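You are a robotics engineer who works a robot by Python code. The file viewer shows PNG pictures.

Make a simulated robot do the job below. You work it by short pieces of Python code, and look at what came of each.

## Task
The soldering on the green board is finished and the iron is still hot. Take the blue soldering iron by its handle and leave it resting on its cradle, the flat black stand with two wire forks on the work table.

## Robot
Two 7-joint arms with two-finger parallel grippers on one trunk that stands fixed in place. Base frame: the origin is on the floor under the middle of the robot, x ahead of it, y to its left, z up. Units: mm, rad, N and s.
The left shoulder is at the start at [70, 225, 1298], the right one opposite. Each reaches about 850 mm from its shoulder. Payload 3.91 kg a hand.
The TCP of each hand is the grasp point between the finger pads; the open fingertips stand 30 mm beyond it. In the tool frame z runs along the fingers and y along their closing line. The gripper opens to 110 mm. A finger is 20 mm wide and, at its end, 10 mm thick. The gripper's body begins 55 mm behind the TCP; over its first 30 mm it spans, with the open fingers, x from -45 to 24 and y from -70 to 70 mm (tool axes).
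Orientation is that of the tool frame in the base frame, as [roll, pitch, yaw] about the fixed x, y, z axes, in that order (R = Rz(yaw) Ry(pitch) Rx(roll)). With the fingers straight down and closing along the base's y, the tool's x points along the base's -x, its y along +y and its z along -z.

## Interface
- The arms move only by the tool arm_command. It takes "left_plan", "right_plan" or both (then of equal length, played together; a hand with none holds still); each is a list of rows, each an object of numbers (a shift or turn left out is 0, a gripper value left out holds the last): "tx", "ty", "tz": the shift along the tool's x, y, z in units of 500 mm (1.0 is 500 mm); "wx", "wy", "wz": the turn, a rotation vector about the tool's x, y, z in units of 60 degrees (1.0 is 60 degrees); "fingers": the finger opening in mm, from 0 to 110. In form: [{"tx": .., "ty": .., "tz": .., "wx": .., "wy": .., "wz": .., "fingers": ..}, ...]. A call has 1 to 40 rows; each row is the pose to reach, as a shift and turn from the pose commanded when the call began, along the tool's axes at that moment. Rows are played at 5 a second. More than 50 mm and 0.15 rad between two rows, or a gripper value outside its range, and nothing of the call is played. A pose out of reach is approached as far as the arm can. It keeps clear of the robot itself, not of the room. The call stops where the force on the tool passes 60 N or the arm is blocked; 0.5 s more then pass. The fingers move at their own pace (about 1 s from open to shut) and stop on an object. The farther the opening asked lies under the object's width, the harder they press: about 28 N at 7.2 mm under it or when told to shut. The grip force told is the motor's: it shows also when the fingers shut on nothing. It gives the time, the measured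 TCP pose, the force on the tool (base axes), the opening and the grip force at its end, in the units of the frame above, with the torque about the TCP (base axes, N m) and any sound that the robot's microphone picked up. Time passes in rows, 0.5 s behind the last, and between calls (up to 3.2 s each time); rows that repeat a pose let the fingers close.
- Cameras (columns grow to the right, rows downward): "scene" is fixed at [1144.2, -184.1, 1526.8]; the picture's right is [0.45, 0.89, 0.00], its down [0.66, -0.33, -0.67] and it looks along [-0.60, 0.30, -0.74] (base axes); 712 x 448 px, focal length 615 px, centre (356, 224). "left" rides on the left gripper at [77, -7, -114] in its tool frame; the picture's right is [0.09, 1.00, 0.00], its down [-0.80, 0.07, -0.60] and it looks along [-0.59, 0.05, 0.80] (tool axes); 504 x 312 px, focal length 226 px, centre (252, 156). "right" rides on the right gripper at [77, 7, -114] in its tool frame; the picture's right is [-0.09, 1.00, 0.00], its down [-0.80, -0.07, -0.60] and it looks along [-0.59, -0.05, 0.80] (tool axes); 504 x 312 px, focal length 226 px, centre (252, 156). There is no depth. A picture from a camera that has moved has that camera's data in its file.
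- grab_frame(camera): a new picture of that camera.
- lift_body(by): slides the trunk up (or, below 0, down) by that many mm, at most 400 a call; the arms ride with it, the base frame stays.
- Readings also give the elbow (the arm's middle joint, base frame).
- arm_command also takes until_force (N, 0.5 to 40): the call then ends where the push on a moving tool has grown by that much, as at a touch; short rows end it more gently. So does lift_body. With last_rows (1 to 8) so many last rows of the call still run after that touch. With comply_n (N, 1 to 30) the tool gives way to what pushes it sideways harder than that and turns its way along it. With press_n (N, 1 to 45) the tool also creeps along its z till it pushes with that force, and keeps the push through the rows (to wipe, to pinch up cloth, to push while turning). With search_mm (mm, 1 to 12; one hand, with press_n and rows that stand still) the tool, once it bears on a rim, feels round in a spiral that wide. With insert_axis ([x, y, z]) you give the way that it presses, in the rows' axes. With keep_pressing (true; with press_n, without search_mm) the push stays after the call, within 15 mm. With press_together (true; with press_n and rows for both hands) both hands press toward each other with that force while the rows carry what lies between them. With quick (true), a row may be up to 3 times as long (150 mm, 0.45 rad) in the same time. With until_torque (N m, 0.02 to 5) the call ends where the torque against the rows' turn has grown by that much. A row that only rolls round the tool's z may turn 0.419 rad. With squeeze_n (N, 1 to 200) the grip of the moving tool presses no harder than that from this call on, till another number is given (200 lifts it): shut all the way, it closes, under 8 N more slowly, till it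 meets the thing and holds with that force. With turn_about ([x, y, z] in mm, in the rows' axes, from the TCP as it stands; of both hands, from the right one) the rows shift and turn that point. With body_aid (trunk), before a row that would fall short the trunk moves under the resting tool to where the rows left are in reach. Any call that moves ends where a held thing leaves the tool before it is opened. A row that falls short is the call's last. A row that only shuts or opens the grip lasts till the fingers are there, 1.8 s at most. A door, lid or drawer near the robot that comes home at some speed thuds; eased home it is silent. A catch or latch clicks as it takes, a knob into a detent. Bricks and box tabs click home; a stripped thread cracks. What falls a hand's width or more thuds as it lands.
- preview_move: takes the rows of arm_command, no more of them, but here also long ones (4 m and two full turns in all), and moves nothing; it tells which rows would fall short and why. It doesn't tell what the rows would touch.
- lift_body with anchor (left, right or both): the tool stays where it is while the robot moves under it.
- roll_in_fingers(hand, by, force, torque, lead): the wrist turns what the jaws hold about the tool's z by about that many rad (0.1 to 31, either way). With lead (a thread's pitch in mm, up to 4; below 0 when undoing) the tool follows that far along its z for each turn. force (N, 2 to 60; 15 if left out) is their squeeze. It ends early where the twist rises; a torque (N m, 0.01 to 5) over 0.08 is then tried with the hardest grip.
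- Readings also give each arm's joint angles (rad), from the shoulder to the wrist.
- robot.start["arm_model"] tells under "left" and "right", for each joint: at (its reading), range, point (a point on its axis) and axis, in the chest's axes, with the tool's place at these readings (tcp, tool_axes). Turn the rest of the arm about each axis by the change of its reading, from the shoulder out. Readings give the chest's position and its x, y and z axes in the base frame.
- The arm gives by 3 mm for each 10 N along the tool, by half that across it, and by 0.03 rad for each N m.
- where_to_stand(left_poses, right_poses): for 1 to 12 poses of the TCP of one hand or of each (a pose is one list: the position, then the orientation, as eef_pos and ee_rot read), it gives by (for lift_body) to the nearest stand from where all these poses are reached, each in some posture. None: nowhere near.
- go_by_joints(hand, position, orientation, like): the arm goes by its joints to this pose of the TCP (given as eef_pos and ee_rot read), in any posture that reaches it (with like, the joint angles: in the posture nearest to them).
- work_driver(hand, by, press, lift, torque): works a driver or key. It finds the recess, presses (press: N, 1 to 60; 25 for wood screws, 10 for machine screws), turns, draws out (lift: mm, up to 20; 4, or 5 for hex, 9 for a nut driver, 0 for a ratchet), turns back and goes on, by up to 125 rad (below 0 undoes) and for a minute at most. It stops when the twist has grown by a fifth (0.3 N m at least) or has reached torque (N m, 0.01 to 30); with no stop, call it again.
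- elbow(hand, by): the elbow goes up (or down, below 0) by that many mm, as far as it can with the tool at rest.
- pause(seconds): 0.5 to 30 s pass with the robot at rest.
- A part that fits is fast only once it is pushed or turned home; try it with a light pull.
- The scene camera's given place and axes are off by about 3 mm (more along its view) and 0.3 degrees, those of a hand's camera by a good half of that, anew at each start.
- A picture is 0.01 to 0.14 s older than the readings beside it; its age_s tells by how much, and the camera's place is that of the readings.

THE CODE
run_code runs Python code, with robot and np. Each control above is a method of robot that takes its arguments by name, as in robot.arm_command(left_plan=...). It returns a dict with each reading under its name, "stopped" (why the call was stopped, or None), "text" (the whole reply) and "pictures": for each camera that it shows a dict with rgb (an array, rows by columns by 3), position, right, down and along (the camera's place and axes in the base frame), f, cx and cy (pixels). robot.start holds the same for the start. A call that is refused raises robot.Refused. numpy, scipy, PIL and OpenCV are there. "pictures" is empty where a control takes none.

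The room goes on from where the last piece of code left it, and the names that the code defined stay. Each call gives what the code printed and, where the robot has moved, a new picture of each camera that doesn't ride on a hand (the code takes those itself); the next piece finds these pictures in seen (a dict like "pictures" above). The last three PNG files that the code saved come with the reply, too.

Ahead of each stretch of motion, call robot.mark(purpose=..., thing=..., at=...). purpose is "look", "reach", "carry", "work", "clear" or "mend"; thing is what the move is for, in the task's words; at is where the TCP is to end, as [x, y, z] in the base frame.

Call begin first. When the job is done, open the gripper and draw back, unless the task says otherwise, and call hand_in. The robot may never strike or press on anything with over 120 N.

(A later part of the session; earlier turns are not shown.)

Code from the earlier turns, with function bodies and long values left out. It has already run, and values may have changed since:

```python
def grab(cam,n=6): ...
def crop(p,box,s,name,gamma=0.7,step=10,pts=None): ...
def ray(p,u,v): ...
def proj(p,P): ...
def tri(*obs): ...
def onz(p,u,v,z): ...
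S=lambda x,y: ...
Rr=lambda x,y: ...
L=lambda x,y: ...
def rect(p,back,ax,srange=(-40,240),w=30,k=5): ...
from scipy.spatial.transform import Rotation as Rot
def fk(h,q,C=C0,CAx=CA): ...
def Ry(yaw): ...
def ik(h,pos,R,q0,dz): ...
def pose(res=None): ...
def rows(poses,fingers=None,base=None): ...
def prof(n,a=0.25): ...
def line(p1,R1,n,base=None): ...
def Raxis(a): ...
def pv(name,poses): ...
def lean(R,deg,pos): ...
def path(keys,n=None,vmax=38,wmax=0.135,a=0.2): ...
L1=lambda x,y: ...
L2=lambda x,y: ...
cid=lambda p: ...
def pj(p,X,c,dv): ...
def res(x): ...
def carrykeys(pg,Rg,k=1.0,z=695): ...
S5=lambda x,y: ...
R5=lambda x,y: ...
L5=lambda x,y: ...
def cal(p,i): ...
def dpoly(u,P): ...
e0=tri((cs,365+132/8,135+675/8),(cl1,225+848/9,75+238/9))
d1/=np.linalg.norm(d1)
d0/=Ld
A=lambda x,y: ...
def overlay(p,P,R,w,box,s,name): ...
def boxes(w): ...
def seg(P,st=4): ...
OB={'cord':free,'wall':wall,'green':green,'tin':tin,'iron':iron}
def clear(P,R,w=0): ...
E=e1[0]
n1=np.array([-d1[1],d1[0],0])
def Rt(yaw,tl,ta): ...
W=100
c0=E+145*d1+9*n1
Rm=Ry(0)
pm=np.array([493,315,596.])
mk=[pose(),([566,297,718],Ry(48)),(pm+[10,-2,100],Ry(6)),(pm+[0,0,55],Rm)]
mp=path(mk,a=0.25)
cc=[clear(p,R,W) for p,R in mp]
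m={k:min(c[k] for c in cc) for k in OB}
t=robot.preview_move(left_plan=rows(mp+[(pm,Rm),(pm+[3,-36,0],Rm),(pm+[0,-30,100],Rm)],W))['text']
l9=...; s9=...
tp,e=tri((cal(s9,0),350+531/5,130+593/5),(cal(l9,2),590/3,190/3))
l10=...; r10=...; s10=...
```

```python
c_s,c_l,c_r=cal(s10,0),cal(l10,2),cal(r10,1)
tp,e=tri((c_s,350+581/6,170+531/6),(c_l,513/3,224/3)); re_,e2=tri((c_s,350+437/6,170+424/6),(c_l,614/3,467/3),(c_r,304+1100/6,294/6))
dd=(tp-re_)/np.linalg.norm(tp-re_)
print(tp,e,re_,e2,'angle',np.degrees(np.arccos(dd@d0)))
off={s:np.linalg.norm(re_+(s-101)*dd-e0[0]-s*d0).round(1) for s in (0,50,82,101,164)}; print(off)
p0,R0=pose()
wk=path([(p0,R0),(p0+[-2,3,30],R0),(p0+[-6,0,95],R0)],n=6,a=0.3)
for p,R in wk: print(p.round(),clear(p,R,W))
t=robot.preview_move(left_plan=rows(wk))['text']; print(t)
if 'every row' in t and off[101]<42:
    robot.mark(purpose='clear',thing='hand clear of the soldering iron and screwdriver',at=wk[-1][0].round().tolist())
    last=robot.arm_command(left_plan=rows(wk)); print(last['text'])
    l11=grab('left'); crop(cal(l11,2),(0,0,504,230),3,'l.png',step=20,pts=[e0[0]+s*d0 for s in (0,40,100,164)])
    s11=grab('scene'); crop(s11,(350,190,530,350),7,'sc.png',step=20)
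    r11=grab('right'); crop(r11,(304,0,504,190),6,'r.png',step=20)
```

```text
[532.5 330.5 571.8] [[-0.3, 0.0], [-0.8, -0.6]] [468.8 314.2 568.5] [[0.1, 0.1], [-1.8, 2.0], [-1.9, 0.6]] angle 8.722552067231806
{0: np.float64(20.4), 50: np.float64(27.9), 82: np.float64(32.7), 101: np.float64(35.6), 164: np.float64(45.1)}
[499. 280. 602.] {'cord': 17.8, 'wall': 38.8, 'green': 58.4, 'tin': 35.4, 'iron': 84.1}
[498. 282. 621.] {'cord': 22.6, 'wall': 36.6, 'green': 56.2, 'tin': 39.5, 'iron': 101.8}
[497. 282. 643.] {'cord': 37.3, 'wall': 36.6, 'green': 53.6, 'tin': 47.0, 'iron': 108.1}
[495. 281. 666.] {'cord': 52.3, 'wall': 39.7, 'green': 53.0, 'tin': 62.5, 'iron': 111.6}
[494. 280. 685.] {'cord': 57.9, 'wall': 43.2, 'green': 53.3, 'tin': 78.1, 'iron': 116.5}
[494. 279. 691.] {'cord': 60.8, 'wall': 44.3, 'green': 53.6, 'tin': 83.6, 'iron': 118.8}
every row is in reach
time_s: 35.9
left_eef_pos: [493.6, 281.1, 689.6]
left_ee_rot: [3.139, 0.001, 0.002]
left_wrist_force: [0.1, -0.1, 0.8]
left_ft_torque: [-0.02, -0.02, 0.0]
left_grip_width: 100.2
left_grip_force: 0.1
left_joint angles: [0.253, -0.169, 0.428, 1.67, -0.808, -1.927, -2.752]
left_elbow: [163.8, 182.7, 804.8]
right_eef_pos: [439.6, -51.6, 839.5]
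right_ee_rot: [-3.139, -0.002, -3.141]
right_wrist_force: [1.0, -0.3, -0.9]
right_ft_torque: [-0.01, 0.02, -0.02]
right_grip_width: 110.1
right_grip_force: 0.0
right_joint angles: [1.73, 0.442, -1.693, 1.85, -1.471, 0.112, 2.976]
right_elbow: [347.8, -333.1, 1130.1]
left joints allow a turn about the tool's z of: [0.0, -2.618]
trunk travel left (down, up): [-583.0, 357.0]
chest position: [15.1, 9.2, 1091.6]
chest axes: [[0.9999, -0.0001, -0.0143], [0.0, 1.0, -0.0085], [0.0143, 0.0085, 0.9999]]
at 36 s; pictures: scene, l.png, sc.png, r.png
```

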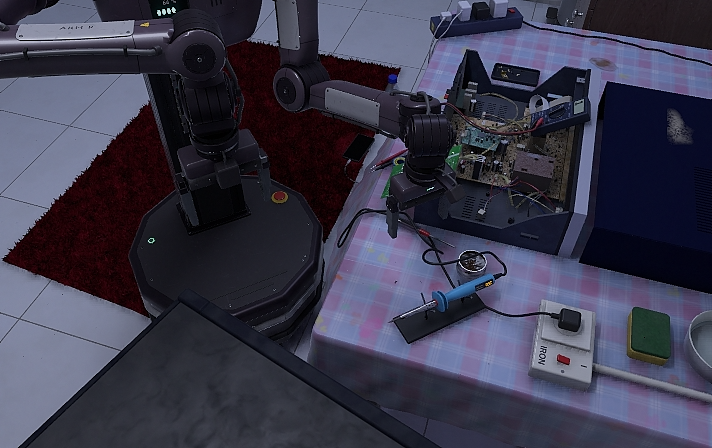

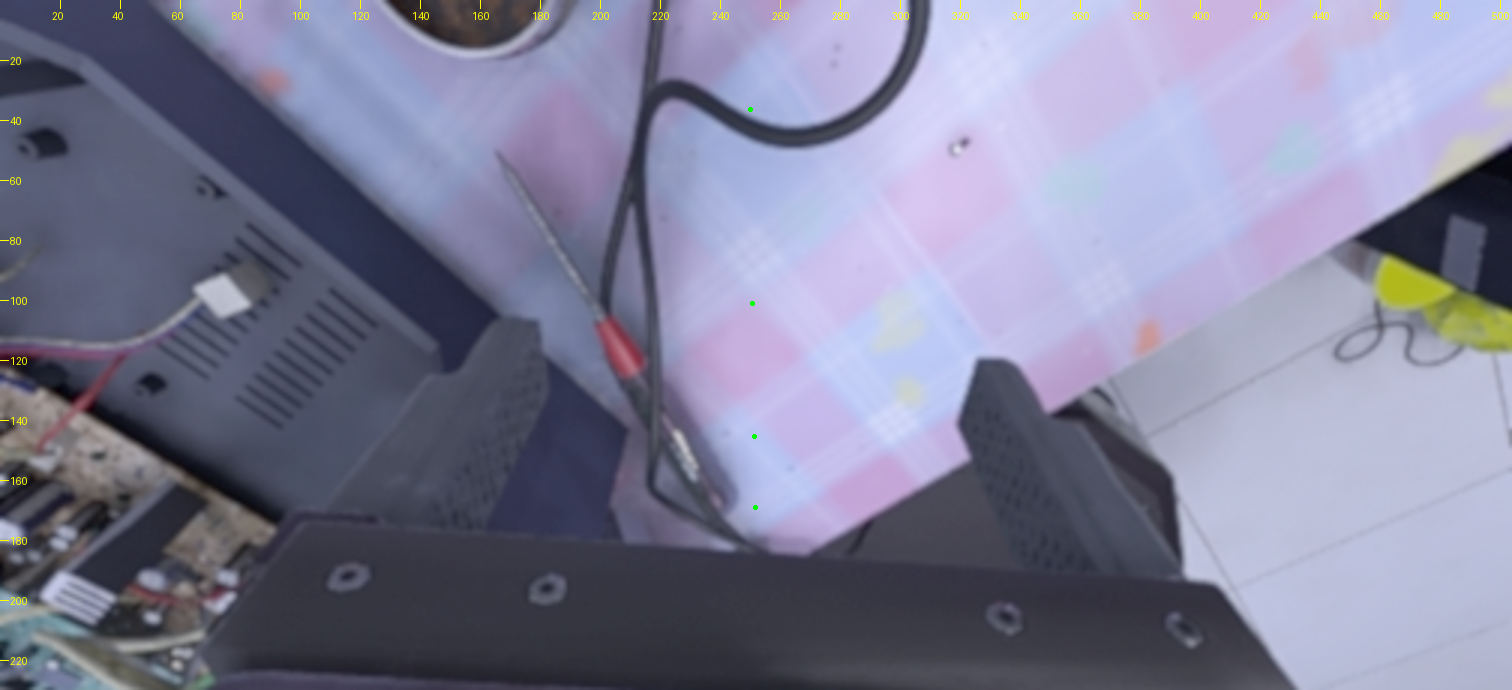

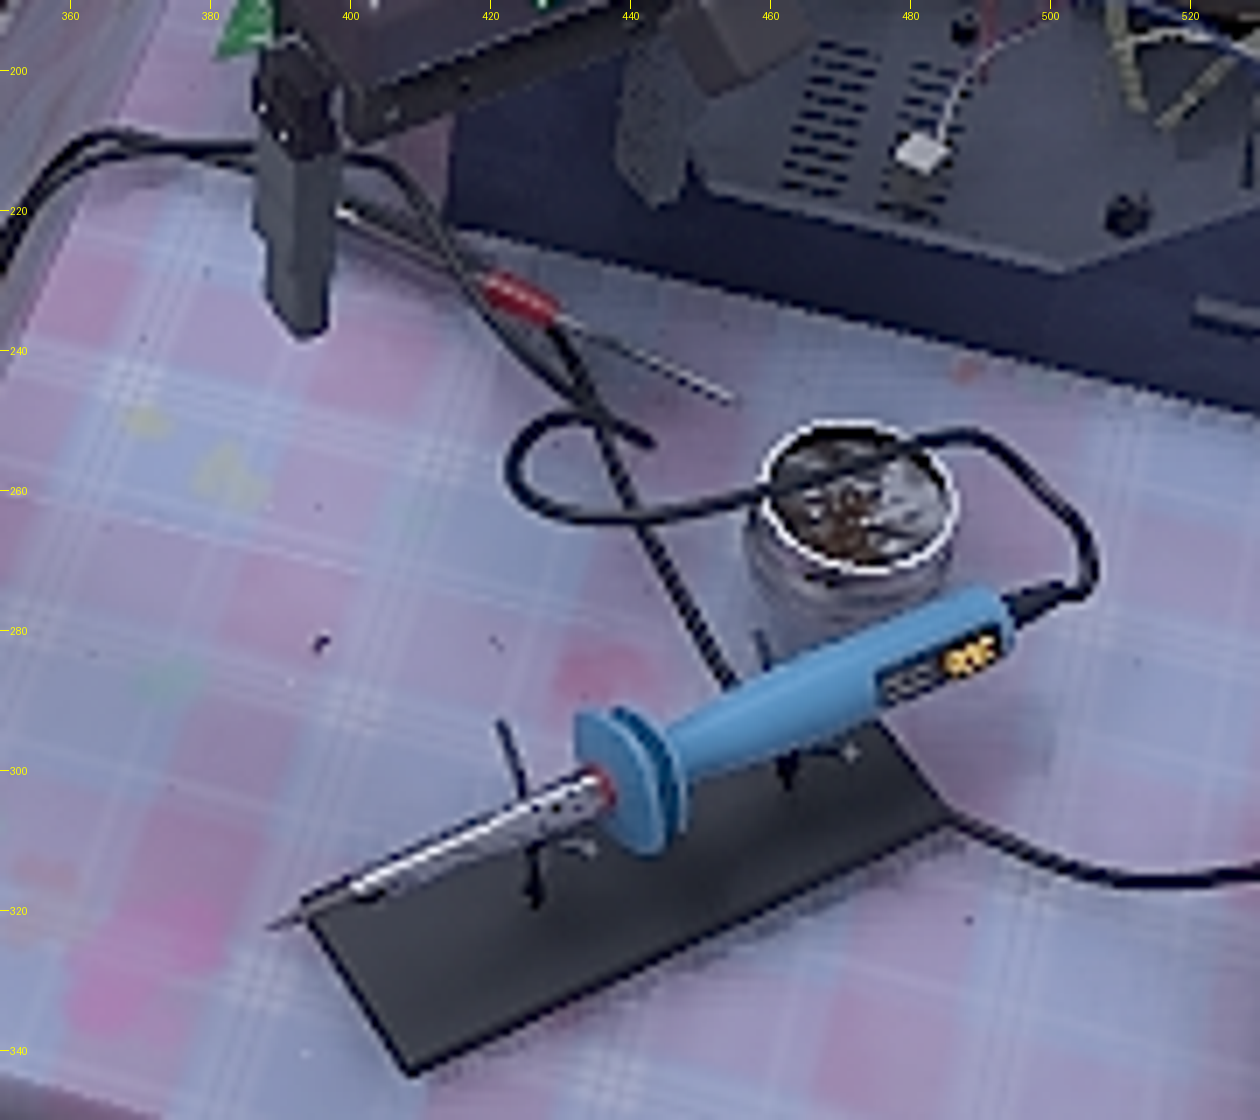

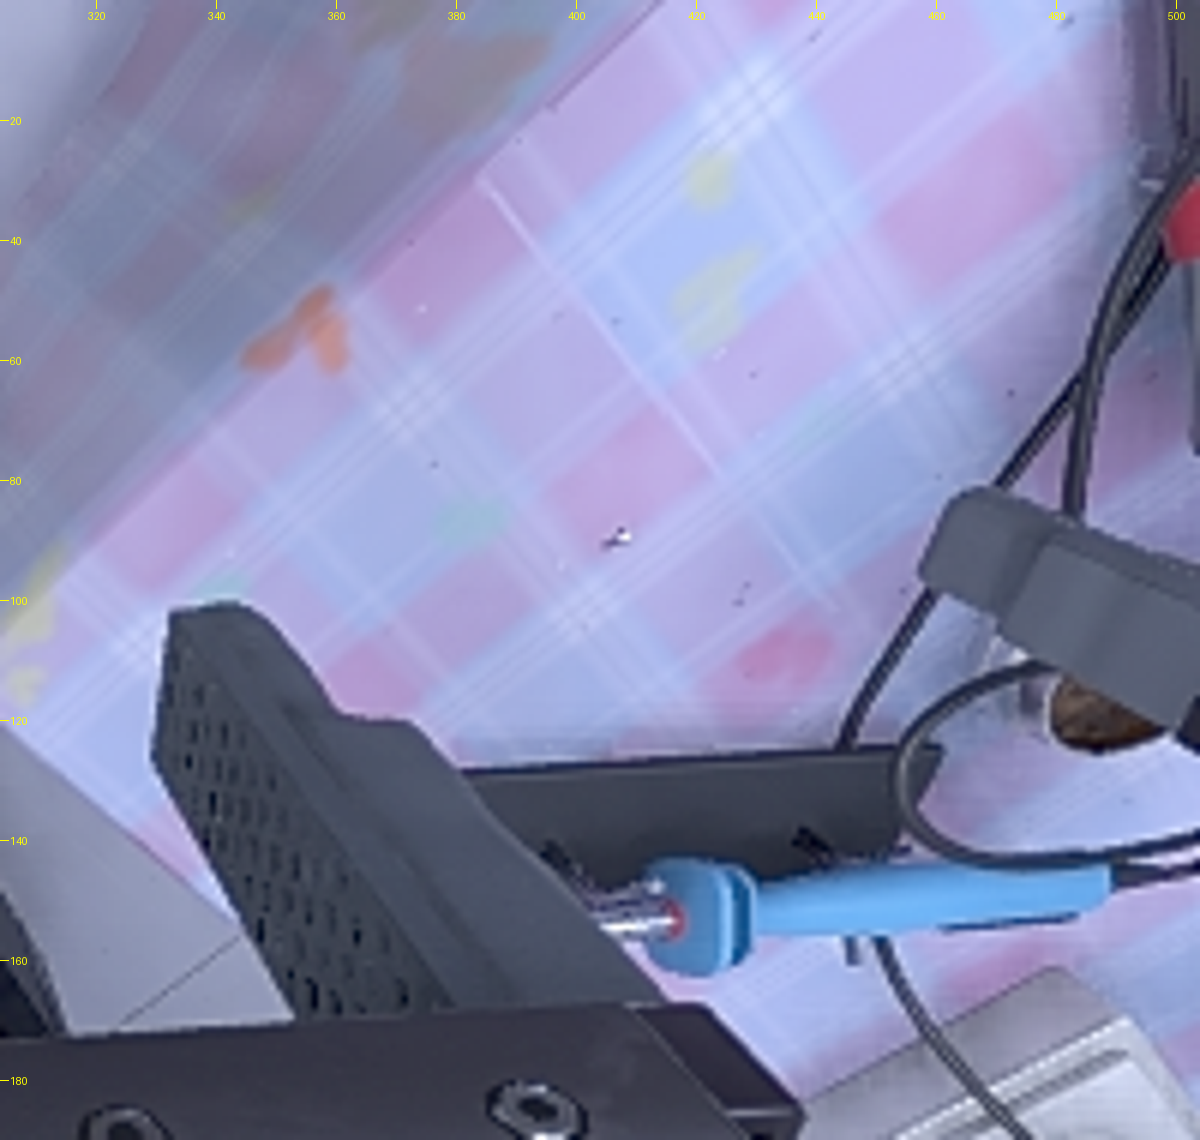

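```python
c_s,c_l,c_r=cal(s11,0),cal(l11,2),cal(r11,1)
tp,e=tri((c_s,350+735/7,190+403/7),(c_l,497/3,151/3)); re_,e2=tri((c_s,350+556/7,190+315/7),(c_l,603/3,320/3))
he=onz(c_l,722/3,503/3,566); dd=(tp-he)/np.linalg.norm(tp-he); print(tp,e,re_,e2,he,np.degrees(np.arctan2(dd[1],dd[0])))
ps=np.array([(150,148),(250,150),(345,157),(390,170),(420,210),(470,280),(520,345),(580,405),(630,435),(653,443),(625,428),(575,412),(535,425),(513,465),(530,500),(590,519),(660,513),(760,492),(860,462),(950,435),(1000,445),(1070,510),(1093,560),(1080,592)])/7+(350,190)
pl=np.array([(770,552),(720,528),(680,507),(657,492),(653,460),(655,400),(653,330),(647,260),(638,190),(642,130),(655,98),(677,89),(715,107),(755,131),(800,138),(850,122),(895,80),(918,30),(922,0)])/3
nc=[]
for u,v in pl:
    b=sorted((dpoly(np.array(proj(c_s,onz(c_l,u,v,z))),ps),*onz(c_l,u,v,z)) for z in np.arange(560,675,1.))
    alt=[x for x in b if abs(x[3]-b[0][3])>8][0]
    print(np.round(b[0],1),np.round(alt,1)); nc.append(b[0][1:])
```

```text
[519.3 361.2 575.5] [[1.0, -0.0], [2.3, 1.3]] [463.6 333.3 570.9] [[0.2, 0.2], [0.3, 0.5]] [377.  284.7 566. ] 28.262324796997852
[  0.  366.4 262.1 585. ] [5.000e-01 3.579e+02 2.610e+02 5.760e+02]
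[  0.  376.  284.9 582. ] [  0.6 368.  284.8 573. ]
[  0.  383.  302.9 578. ] [  0.7 390.6 302.3 587. ]
[  0.  386.5 313.3 573. ] [  0.9 379.2 314.3 564. ]
[  0.  408.  314.4 579. ] [  1.5 401.4 315.4 570. ]
[  0.  436.6 313.6 579. ] [  1.6 431.1 314.6 570. ]
[1.000e-01 4.643e+02 3.147e+02 5.760e+02] [  1.5 468.6 313.7 585. ]
[  0.  490.4 316.7 577. ] [  1.6 493.6 315.5 586. ]
[1.000e-01 5.148e+02 3.184e+02 5.840e+02] [  1.8 517.1 317.2 593. ]
[1.000e-01 5.350e+02 3.148e+02 6.010e+02] [  1.4 527.4 320.2 560. ]
[1.000e-01 5.449e+02 3.099e+02 6.130e+02] [1.000e-01 5.388e+02 3.146e+02 5.720e+02]
[  0.  542.9 307.3 580. ] [  0.  548.6 303.7 622. ]
[1.000e-01 5.470e+02 2.943e+02 6.310e+02] [1.000e-01 5.394e+02 2.960e+02 5.810e+02]
[  0.  544.6 284.9 641. ] [1.000e-01 5.354e+02 2.839e+02 5.890e+02]
[  0.  546.5 276.1 655. ] [1.000e-01 5.383e+02 2.723e+02 6.090e+02]
[  0.  549.4 265.6 649. ] [1.000e-01 5.465e+02 2.629e+02 6.300e+02]
[1.000e-01 5.591e+02 2.607e+02 6.630e+02] [1.000e-01 5.570e+02 2.566e+02 6.420e+02]
[1.000e-01 5.662e+02 2.542e+02 6.440e+02] [3.000e-01 5.675e+02 2.606e+02 6.740e+02]
[  0.  571.2 255.  646. ] [  2.1 571.5 260.9 674. ]
at 36 s; pictures: none, as the robot has not moved
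```

```python
OB['cord']=seg([(535,315,601),(545,308,613),(547,294,631),(545,285,641),(547,275,645),(550,264,645),(557,257,644),(571,255,647),(585,264,650),(592,277,653),(596,309,650),(596,360,644),(603,390,630),(625,402,612)])
lowcord=seg([(408,314,579),(437,314,579),(464,315,576),(490,317,577),(515,318,584),(535,315,601)])
OB['low']=lowcord
def Rs(yaw,al,be): return Rot.from_euler('xyz',[be,al,yaw],degrees=True).as_matrix()@Ry(0)
u=lambda y:np.array([np.cos(np.radians(y)),np.sin(np.radians(y)),0])
H0=np.array([376.5,285,565.]); H1=np.array([378,268,565.]); y0,y1=29.2,25
resu=[]
for sg in (146,152):
  for al in range(-12,25,4):
    for be in range(-12,13,4):
        Ra,Rb=Rs(y0,al,be),Rs(y1,al,be)
        ca=clear(H0+sg*u(y0)-30*Ra[:,2],Ra,16); cb=clear(H1+sg*u(y1)-30*Rb[:,2],Rb,4)
        resu.append((min(ca['green']-4,ca['wall']+5,ca['cord']+6,cb['cord']+8,ca['tin']+6),sg,al,be,ca,cb))
resu.sort(key=lambda x:-x[0])
for x in resu[:10]: print(x)
for x in resu:
    if x[3]==0 and x[2] in(0,4,8): print(x)
```

```text
(19.0, 146, 16, -8, {'cord': 29.3, 'wall': 14.4, 'green': 32.8, 'tin': 15.2, 'iron': 55.3, 'low': 20.4}, {'cord': 11.0, 'wall': 34.1, 'green': 47.7, 'tin': 21.5, 'iron': 38.2, 'low': 0.7})
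(18.8, 146, 20, -8, {'cord': 23.5, 'wall': 15.2, 'green': 39.7, 'tin': 12.8, 'iron': 49.4, 'low': 21.0}, {'cord': 11.0, 'wall': 32.7, 'green': 55.2, 'tin': 18.9, 'iron': 28.9, 'low': 1.2})
(18.7, 146, 12, -8, {'cord': 31.7, 'wall': 13.7, 'green': 26.3, 'tin': 17.4, 'iron': 61.2, 'low': 19.7}, {'cord': 10.9, 'wall': 31.5, 'green': 39.7, 'tin': 23.9, 'iron': 48.2, 'low': 0.8})
(18.7, 152, 8, -8, {'cord': 31.6, 'wall': 14.5, 'green': 24.3, 'tin': 13.6, 'iron': 62.5, 'low': 20.7}, {'cord': 10.7, 'wall': 31.6, 'green': 36.6, 'tin': 20.2, 'iron': 56.9, 'low': 2.4})
(17.6, 152, 12, -8, {'cord': 29.7, 'wall': 15.3, 'green': 30.6, 'tin': 11.6, 'iron': 56.6, 'low': 21.5}, {'cord': 10.7, 'wall': 36.6, 'green': 44.4, 'tin': 18.0, 'iron': 47.1, 'low': 2.4})
(17.3, 152, 12, -12, {'cord': 32.9, 'wall': 12.3, 'green': 25.6, 'tin': 12.0, 'iron': 60.2, 'low': 23.7}, {'cord': 13.0, 'wall': 30.0, 'green': 38.6, 'tin': 18.0, 'iron': 49.1, 'low': 3.9})
(17.2, 146, 8, -8, {'cord': 31.7, 'wall': 12.7, 'green': 21.2, 'tin': 19.5, 'iron': 67.2, 'low': 18.8}, {'cord': 10.8, 'wall': 26.3, 'green': 31.4, 'tin': 26.1, 'iron': 58.6, 'low': 0.9})
(17.2, 146, 20, -12, {'cord': 26.7, 'wall': 12.2, 'green': 35.9, 'tin': 13.4, 'iron': 52.6, 'low': 21.3}, {'cord': 13.4, 'wall': 25.8, 'green': 48.4, 'tin': 18.9, 'iron': 32.8, 'low': 1.8})
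(17.2, 146, 24, -12, {'cord': 20.8, 'wall': 13.1, 'green': 43.5, 'tin': 11.2, 'iron': 46.6, 'low': 21.4}, {'cord': 13.4, 'wall': 24.4, 'green': 54.5, 'tin': 16.2, 'iron': 26.9, 'low': 2.4})
(16.5, 146, 16, -12, {'cord': 32.3, 'wall': 11.5, 'green': 28.2, 'tin': 15.6, 'iron': 58.7, 'low': 21.2}, {'cord': 13.4, 'wall': 27.3, 'green': 42.0, 'tin': 21.5, 'iron': 40.9, 'low': 1.6})
(14.0, 146, 4, 0, {'cord': 27.1, 'wall': 17.2, 'green': 23.7, 'tin': 21.0, 'iron': 65.1, 'low': 13.9}, {'cord': 6.0, 'wall': 25.3, 'green': 32.1, 'tin': 28.1, 'iron': 61.6, 'low': 0.0})
(13.8, 146, 8, 0, {'cord': 27.1, 'wall': 17.6, 'green': 32.6, 'tin': 19.0, 'iron': 59.6, 'low': 14.6}, {'cord': 5.8, 'wall': 31.1, 'green': 38.7, 'tin': 26.1, 'iron': 55.9, 'low': 0.0})
(13.8, 152, 0, 0, {'cord': 27.1, 'wall': 18.4, 'green': 20.5, 'tin': 16.8, 'iron': 65.8, 'low': 15.2}, {'cord': 5.8, 'wall': 24.7, 'green': 30.0, 'tin': 24.0, 'iron': 62.3, 'low': 0.0})
(13.8, 152, 4, 0, {'cord': 27.1, 'wall': 18.9, 'green': 29.7, 'tin': 15.0, 'iron': 60.4, 'low': 15.9}, {'cord': 5.8, 'wall': 30.7, 'green': 36.5, 'tin': 22.1, 'iron': 56.7, 'low': 0.0})
(13.8, 152, 8, 0, {'cord': 27.1, 'wall': 19.4, 'green': 38.0, 'tin': 13.1, 'iron': 54.9, 'low': 16.6}, {'cord': 5.8, 'wall': 36.4, 'green': 43.6, 'tin': 20.1, 'iron': 51.1, 'low': 0.0})
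(10.5, 146, 0, 0, {'cord': 27.1, 'wall': 16.7, 'green': 14.5, 'tin': 22.8, 'iron': 70.6, 'low': 13.2}, {'cord': 7.1, 'wall': 19.5, 'green': 26.6, 'tin': 30.0, 'iron': 67.2, 'low': 0.0})
at 36 s; pictures: none, as the robot has not moved
```

```python
sg=149; Ra,Rb=Rs(y0,8,-4),Rs(y1,8,-14)
Pa=H0+sg*u(y0)-30*Ra[:,2]; Pb=H1+[0,0,2]+sg*u(y1)-30*Rb[:,2]; print(Pa,Pb,clear(Pa,Ra,18),clear(Pb,Rb,4),clear(Pb,Rb,14))
mp=path([pose(),(Pa-62*Ra[:,2]+[-1,-6,0],Ra),(Pa-25*Ra[:,2],Ra),(Pa,Ra)],n=12,a=0.35)
for i,(p,R) in enumerate(mp): print(p.round(),clear(p,R,max(18,100-22*max(0,i-2))))
t=robot.preview_move(left_plan=rows(mp+[(Pb,Rb),(Pb-50*Rb[:,2],Rb),(np.array([510,310,695]),Ry(25))],18))['text']; print(t)
```

```text
[509.18018849 361.54979463 594.63567476] [513.64425063 339.25989118 595.82558625] {'cord': 28.5, 'wall': 15.6, 'green': 30.0, 'tin': 16.2, 'iron': 61.0, 'low': 16.9} {'cord': 13.6, 'wall': 24.4, 'green': 25.0, 'tin': 23.4, 'iron': 62.0, 'low': 1.8} {'cord': 8.6, 'wall': 24.4, 'green': 25.0, 'tin': 23.7, 'iron': 62.0, 'low': 0.0}
[495. 284. 690.] {'cord': 55.9, 'wall': 41.7, 'green': 49.9, 'tin': 81.5, 'iron': 117.1, 'low': 68.9}
[497. 293. 689.] {'cord': 48.5, 'wall': 39.1, 'green': 45.0, 'tin': 79.9, 'iron': 113.1, 'low': 71.0}
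[500. 305. 688.] {'cord': 39.0, 'wall': 36.7, 'green': 39.1, 'tin': 78.1, 'iron': 107.0, 'low': 75.3}
[504. 319. 686.] {'cord': 28.4, 'wall': 36.6, 'green': 39.3, 'tin': 75.1, 'iron': 100.8, 'low': 67.1}
[508. 334. 683.] {'cord': 26.5, 'wall': 36.9, 'green': 40.7, 'tin': 70.4, 'iron': 95.4, 'low': 54.0}
[511. 347. 677.] {'cord': 38.0, 'wall': 38.0, 'green': 44.1, 'tin': 64.0, 'iron': 92.1, 'low': 48.0}
[513. 358. 668.] {'cord': 45.4, 'wall': 38.1, 'green': 41.1, 'tin': 52.6, 'iron': 89.8, 'low': 46.7}
[513. 364. 646.] {'cord': 36.6, 'wall': 26.6, 'green': 33.9, 'tin': 31.8, 'iron': 82.4, 'low': 36.4}
[512. 365. 623.] {'cord': 33.7, 'wall': 18.8, 'green': 31.1, 'tin': 19.3, 'iron': 76.6, 'low': 25.5}
[510. 364. 607.] {'cord': 29.1, 'wall': 15.2, 'green': 30.4, 'tin': 17.7, 'iron': 66.7, 'low': 21.0}
[509. 362. 598.] {'cord': 28.7, 'wall': 15.5, 'green': 30.7, 'tin': 16.1, 'iron': 62.2, 'low': 18.7}
[509. 362. 595.] {'cord': 28.5, 'wall': 15.6, 'green': 30.0, 'tin': 16.2, 'iron': 61.0, 'low': 16.9}
every row is in reach
at 36 s; pictures: scene
```

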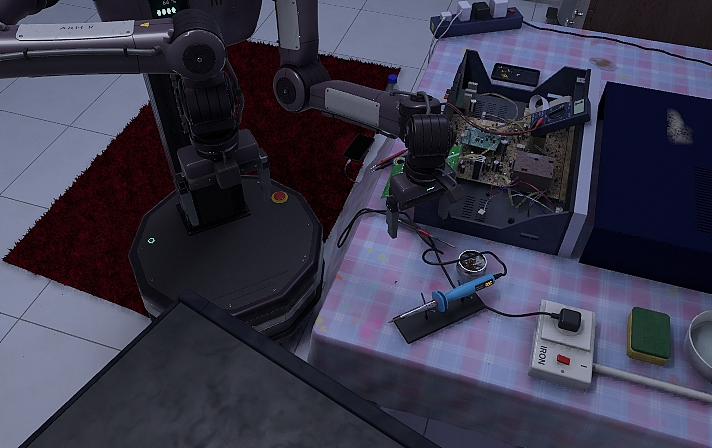

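```python
mp=path([pose(),(Pa-62*Ra[:,2]+[-1,-6,0],Ra),(Pa-25*Ra[:,2],Ra),(Pa,Ra)],n=16,a=0.4)
robot.mark(purpose='mend',thing='screwdriver shifted during the carry',at=Pa.round().tolist())
last=robot.arm_command(left_plan=rows(mp,18)); print(last['text'])
l12=grab('left'); crop(cal(l12,2),(0,0,504,230),3,'l.png',step=20)
s12=grab('scene'); crop(s12,(350,170,530,350),6,'sc.png',step=20)
```

```text
time_s: 39.4
left_eef_pos: [511.3, 361.2, 594.8]
left_ee_rot: [3.073, 0.141, 0.509]
left_wrist_force: [0.8, -0.2, -0.4]
left_ft_torque: [-0.01, -0.01, 0.01]
left_grip_width: 17.6
left_grip_force: 0.0
left_joint angles: [0.356, 0.051, 0.518, 1.21, -0.59, -1.686, -2.536]
left_elbow: [192.0, 251.7, 815.3]
right_eef_pos: [439.5, -51.6, 839.5]
right_ee_rot: [-3.139, -0.002, -3.141]
right_wrist_force: [-0.6, -0.8, 0.3]
right_ft_torque: [0.01, -0.01, 0.0]
right_grip_width: 110.1
right_grip_force: 0.1
right_joint angles: [1.73, 0.443, -1.693, 1.852, -1.471, 0.112, 2.976]
right_elbow: [346.4, -337.3, 1129.7]
left joints allow a turn about the tool's z of: [1.396, -3.142]
trunk travel left (down, up): [-583.0, 357.0]
chest position: [15.2, 9.7, 1091.6]
chest axes: [[0.9999, -0.0001, -0.0144], [0.0, 1.0, -0.0089], [0.0144, 0.0089, 0.9999]]
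at 39 s; pictures: scene, l.png, sc.png
```

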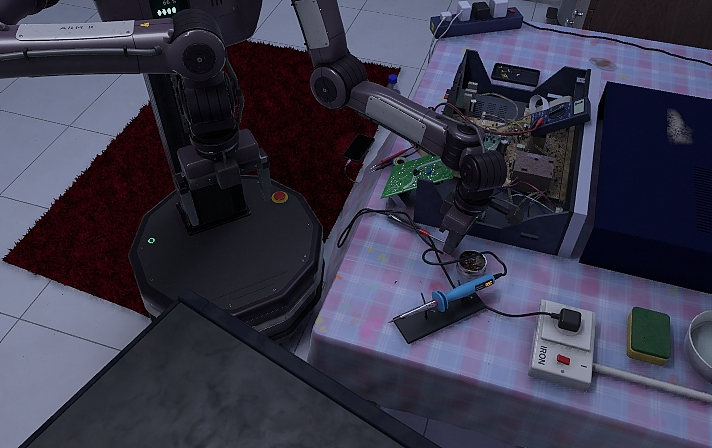

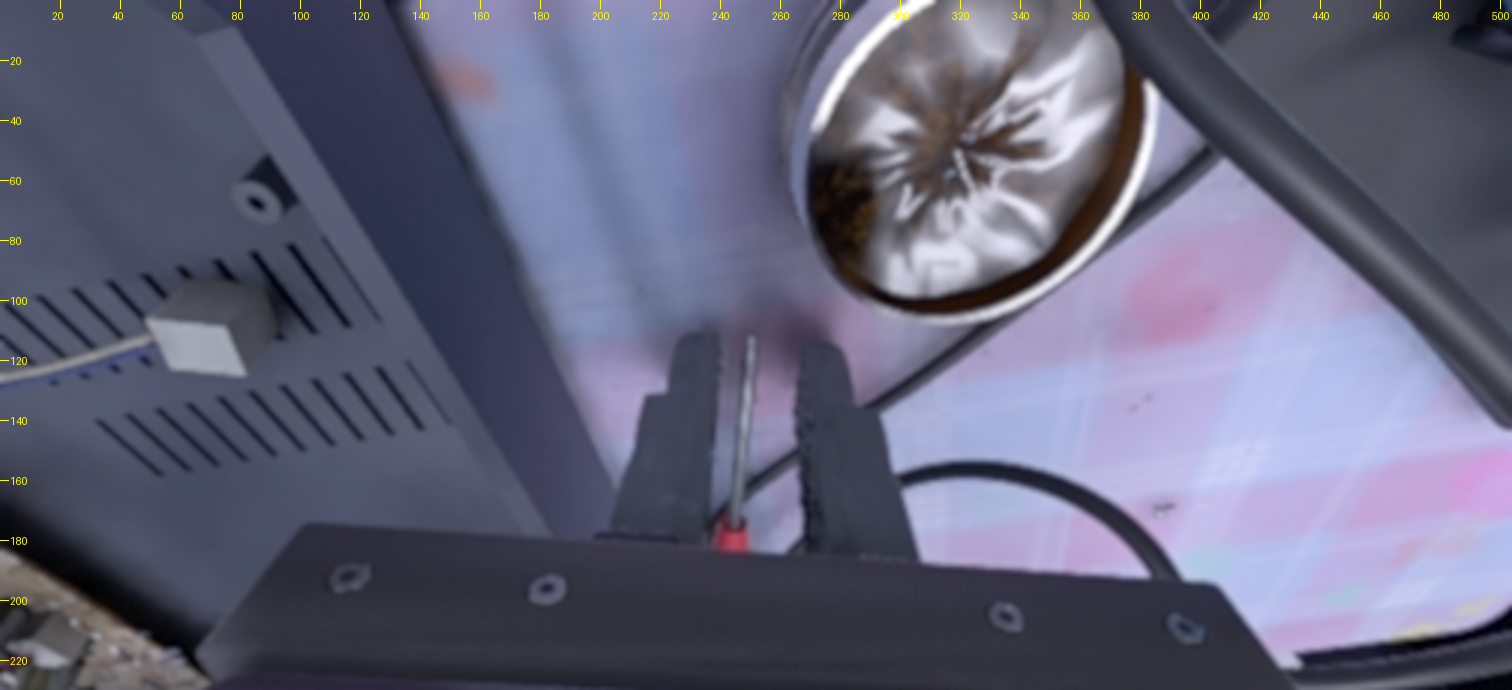

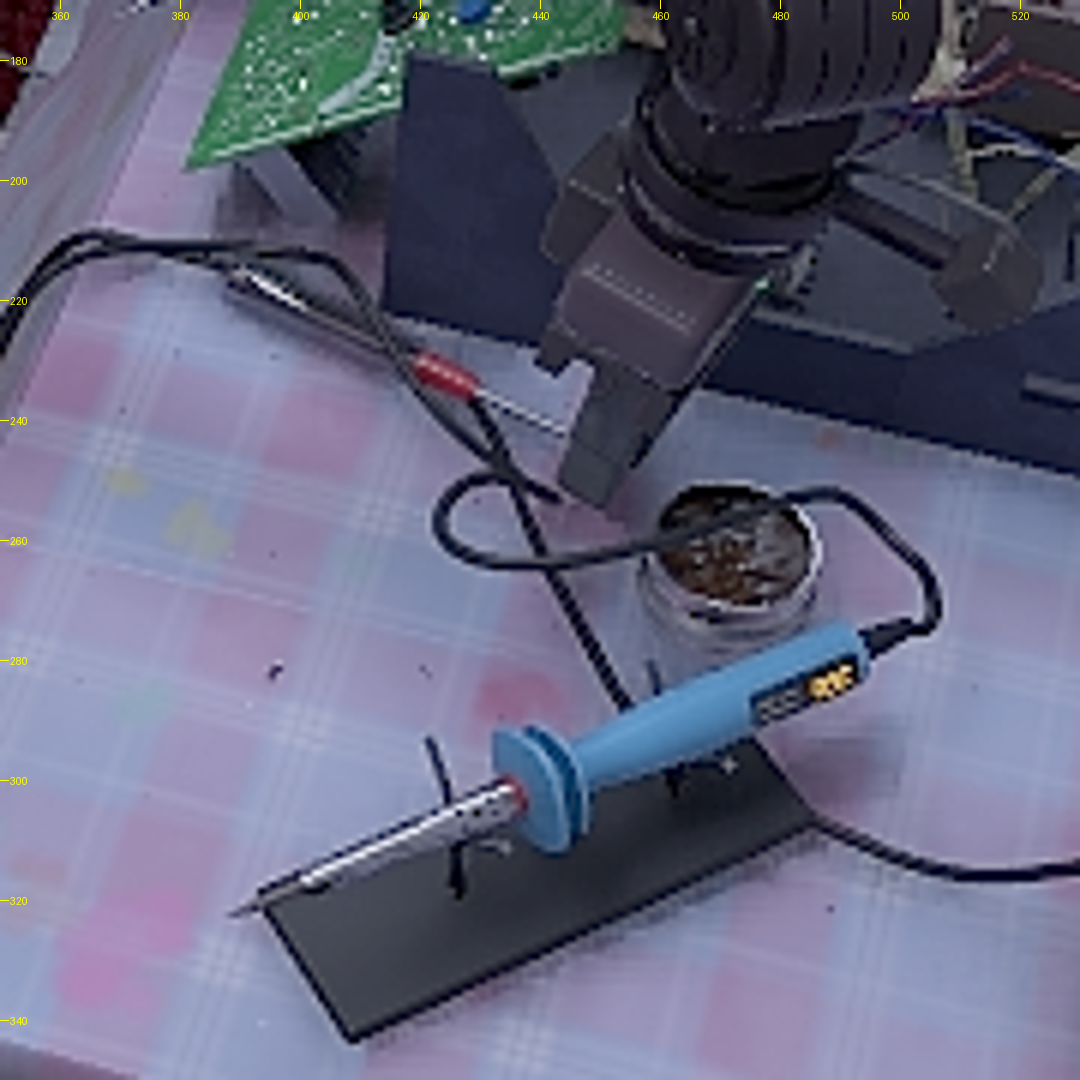

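```python
robot.mark(purpose='mend',thing='screwdriver back toward its place',at=Pb.round().tolist())
last=robot.arm_command(left_plan=[{'fingers':0}]); print(last['left_grip_width'],last['left_grip_force'],last['left_wrist_force'])
if last['left_grip_width']>0.4:
    last=robot.arm_command(left_plan=rows(line(Pb+[1,0,-0.5],Rb,9)),until_force=6); print(last['text'])
l13=grab('left'); crop(cal(l13,2),(0,0,504,230),3,'l.png',step=20)
s13=grab('scene'); crop(cal(s13,0),(350,170,530,350),6,'sc.png',step=20,pts=[e0[0]+s*d0 for s in (0,40,100,164)])
r13=grab('right'); crop(r13,(304,0,504,190),6,'r.png',step=20)
```

```text
2.8 27.5 [-0.4, 0.6, 0.0]
time_s: 42.6
left_eef_pos: [513.7, 338.2, 597.0]
left_ee_rot: [2.889, 0.138, 0.436]
left_wrist_force: [-0.2, -0.1, -0.6]
left_ft_torque: [0.02, -0.04, 0.03]
left_grip_width: 2.8
left_grip_force: 28.2
left_joint angles: [0.398, -0.054, 0.716, 1.22, -0.679, -1.691, -2.648]
left_elbow: [198.6, 224.9, 818.4]
right_eef_pos: [439.5, -51.6, 839.5]
right_ee_rot: [-3.139, -0.002, -3.141]
right_wrist_force: [0.4, -0.3, -0.3]
right_ft_torque: [0.0, -0.02, 0.01]
right_grip_width: 110.1
right_grip_force: 0.0
right_joint angles: [1.73, 0.443, -1.693, 1.852, -1.471, 0.112, 2.976]
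right_elbow: [346.4, -337.3, 1129.7]
left joints allow a turn about the tool's z of: [1.222, -3.142]
trunk travel left (down, up): [-583.0, 357.0]
chest position: [15.2, 9.7, 1091.6]
chest axes: [[0.9999, -0.0002, -0.0145], [0.0, 1.0, -0.0089], [0.0145, 0.0089, 0.9999]]
at 43 s; pictures: scene, l.png, sc.png, r.png
```

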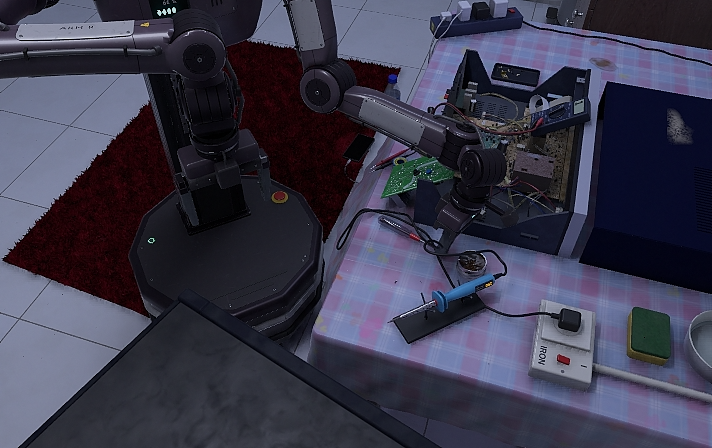

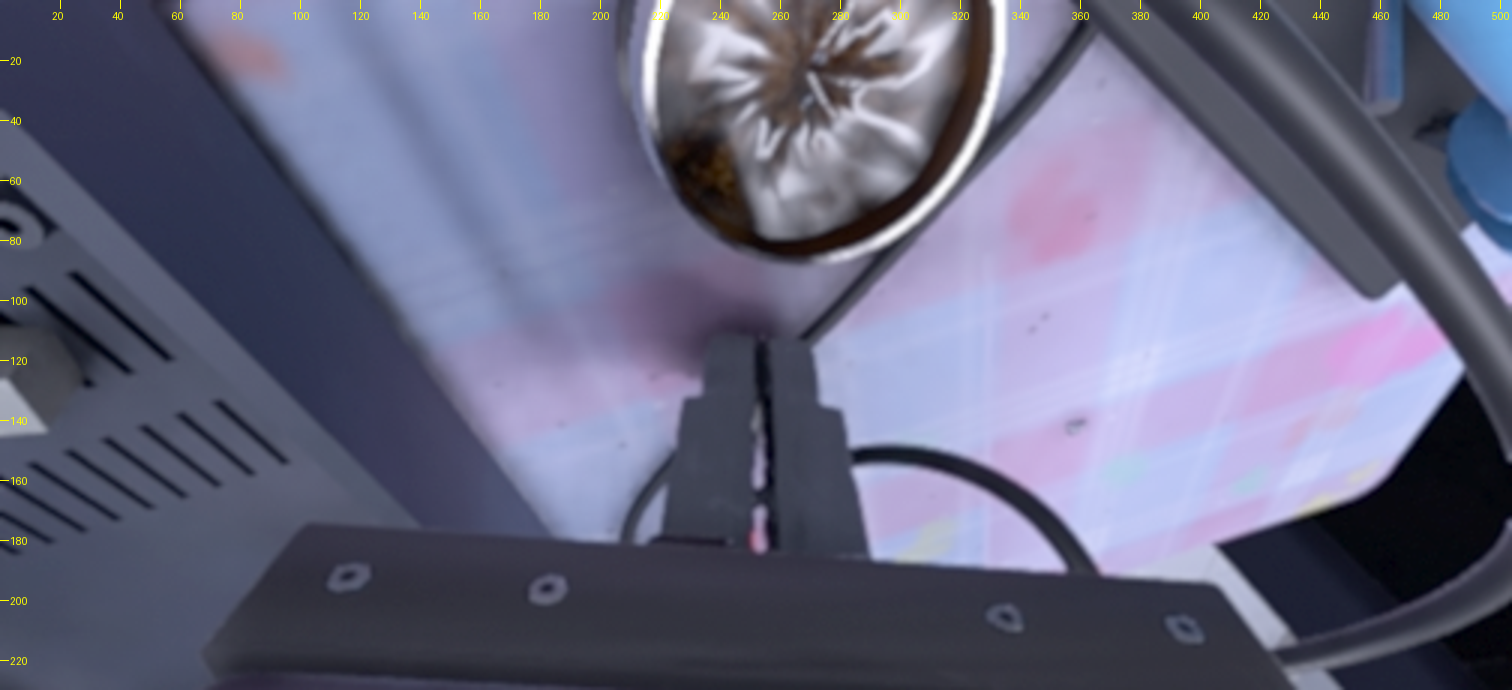

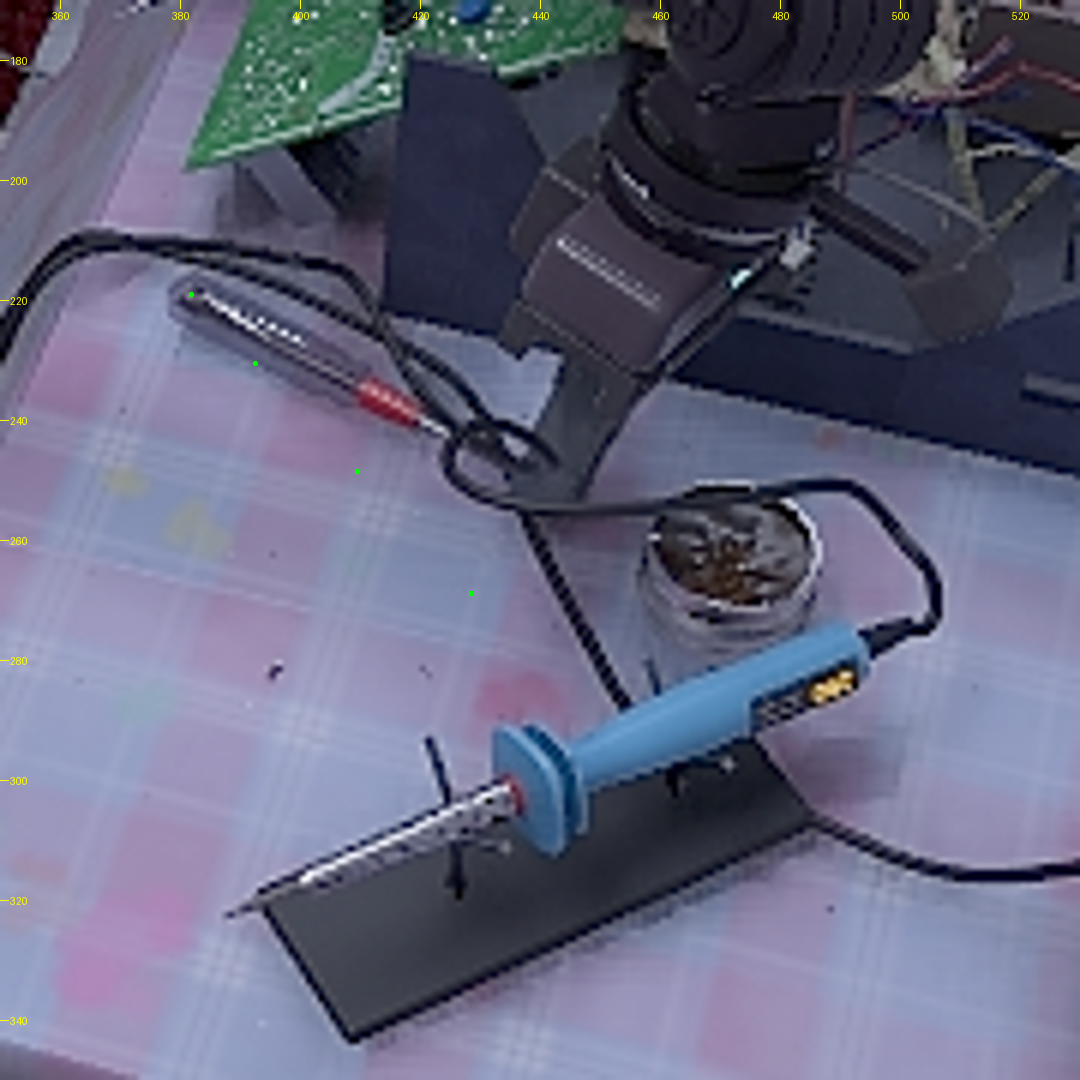

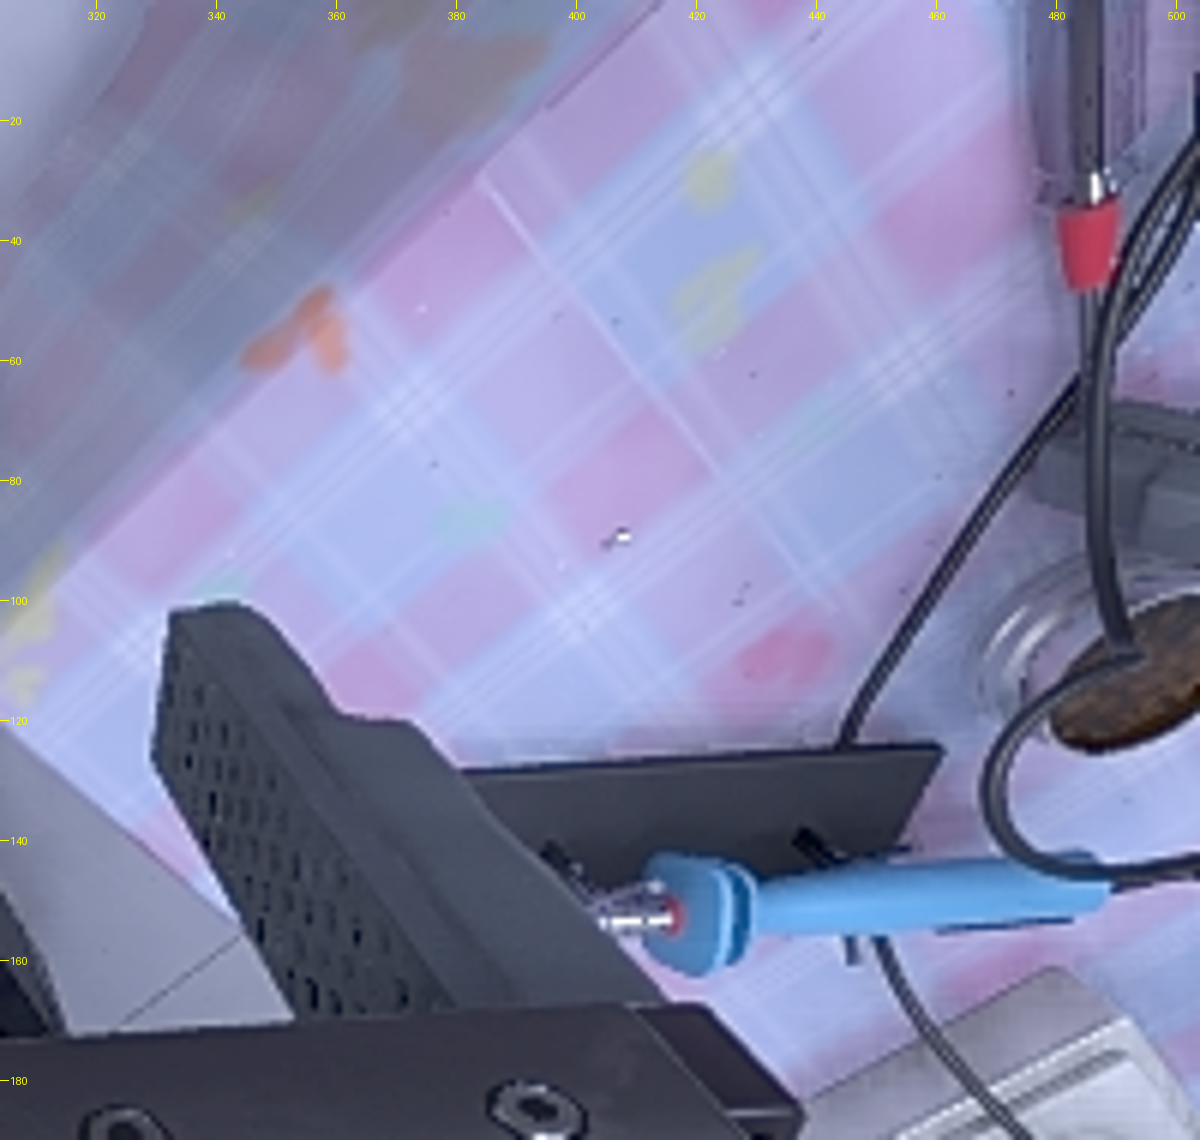

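```python
p0,R0=pose()
robot.mark(purpose='clear',thing='screwdriver',at=(p0+[0,0,-2]).round().tolist())
last=robot.arm_command(left_plan=rows([(p0+[0,0,-2],R0),(p0+[0,0,-2],R0)],[0,13])); print(last['text'])
l14=grab('left'); crop(cal(l14,2),(0,0,504,230),3,'l.png',step=20)
s14=grab('scene'); crop(cal(s14,0),(350,170,530,350),6,'sc.png',step=20,pts=[e0[0]+s*d0 for s in (0,40,100,164)])
r14=grab('right'); crop(r14,(304,0,504,190),6,'r.png',step=20)
p0,R0=pose()
wk=path([(p0,R0),(p0-50*R0[:,2],R0),(np.array([530,358,700]),Rs(28,0,-10)),(np.array([540,360,775]),Rs(30,-18,-4))],n=10,a=0.3)
for p,R in wk: print(p.round(),clear(p,R,14))
print(robot.preview_move(left_plan=rows(wk))['text'])
```

```text
time_s: 43.5
left_eef_pos: [513.5, 339.0, 595.4]
left_ee_rot: [2.891, 0.14, 0.437]
left_wrist_force: [0.0, -1.2, -0.2]
left_ft_torque: [0.03, 0.01, 0.01]
left_grip_width: 12.9
left_grip_force: 0.1
left_joint angles: [0.396, -0.051, 0.712, 1.211, -0.677, -1.686, -2.646]
left_elbow: [200.6, 222.3, 816.2]
right_eef_pos: [439.4, -51.6, 839.5]
right_ee_rot: [-3.139, -0.002, -3.141]
right_wrist_force: [-0.3, -0.3, -0.3]
right_ft_torque: [0.0, -0.03, 0.02]
right_grip_width: 110.1
right_grip_force: 0.1
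right_joint angles: [1.73, 0.443, -1.693, 1.852, -1.471, 0.112, 2.976]
right_elbow: [346.4, -337.3, 1129.7]
left joints allow a turn about the tool's z of: [1.222, -3.142]
trunk travel left (down, up): [-583.0, 357.0]
chest position: [15.2, 9.6, 1091.6]
chest axes: [[0.9999, -0.0001, -0.0144], [0.0, 1.0, -0.0089], [0.0144, 0.0089, 0.9999]]
[514. 341. 600.] {'cord': 9.0, 'wall': 25.1, 'green': 25.7, 'tin': 23.7, 'iron': 66.1, 'low': 0.0}
[514. 346. 614.] {'cord': 15.8, 'wall': 30.9, 'green': 28.9, 'tin': 25.4, 'iron': 78.0, 'low': 4.6}
[514. 352. 637.] {'cord': 21.3, 'wall': 34.7, 'green': 29.5, 'tin': 29.7, 'iron': 81.9, 'low': 21.3}
[519. 356. 666.] {'cord': 40.9, 'wall': 47.5, 'green': 37.7, 'tin': 47.8, 'iron': 82.1, 'low': 44.2}
[528. 358. 693.] {'cord': 53.1, 'wall': 65.7, 'green': 56.7, 'tin': 71.6, 'iron': 82.1, 'low': 68.7}
[533. 359. 718.] {'cord': 62.3, 'wall': 81.7, 'green': 68.9, 'tin': 97.2, 'iron': 93.5, 'low': 92.0}
[537. 359. 742.] {'cord': 79.5, 'wall': 97.5, 'green': 79.6, 'tin': 120.7, 'iron': 110.0, 'low': 115.0}
[539. 360. 761.] {'cord': 96.0, 'wall': 109.6, 'green': 90.9, 'tin': 138.9, 'iron': 125.5, 'low': 133.3}
[540. 360. 772.] {'cord': 105.6, 'wall': 116.1, 'green': 96.7, 'tin': 149.4, 'iron': 135.1, 'low': 143.7}
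[540. 360. 775.] {'cord': 108.6, 'wall': 118.1, 'green': 98.5, 'tin': 152.8, 'iron': 138.3, 'low': 147.0}
every row is in reach
at 44 s; pictures: scene, l.png, sc.png, r.png
```

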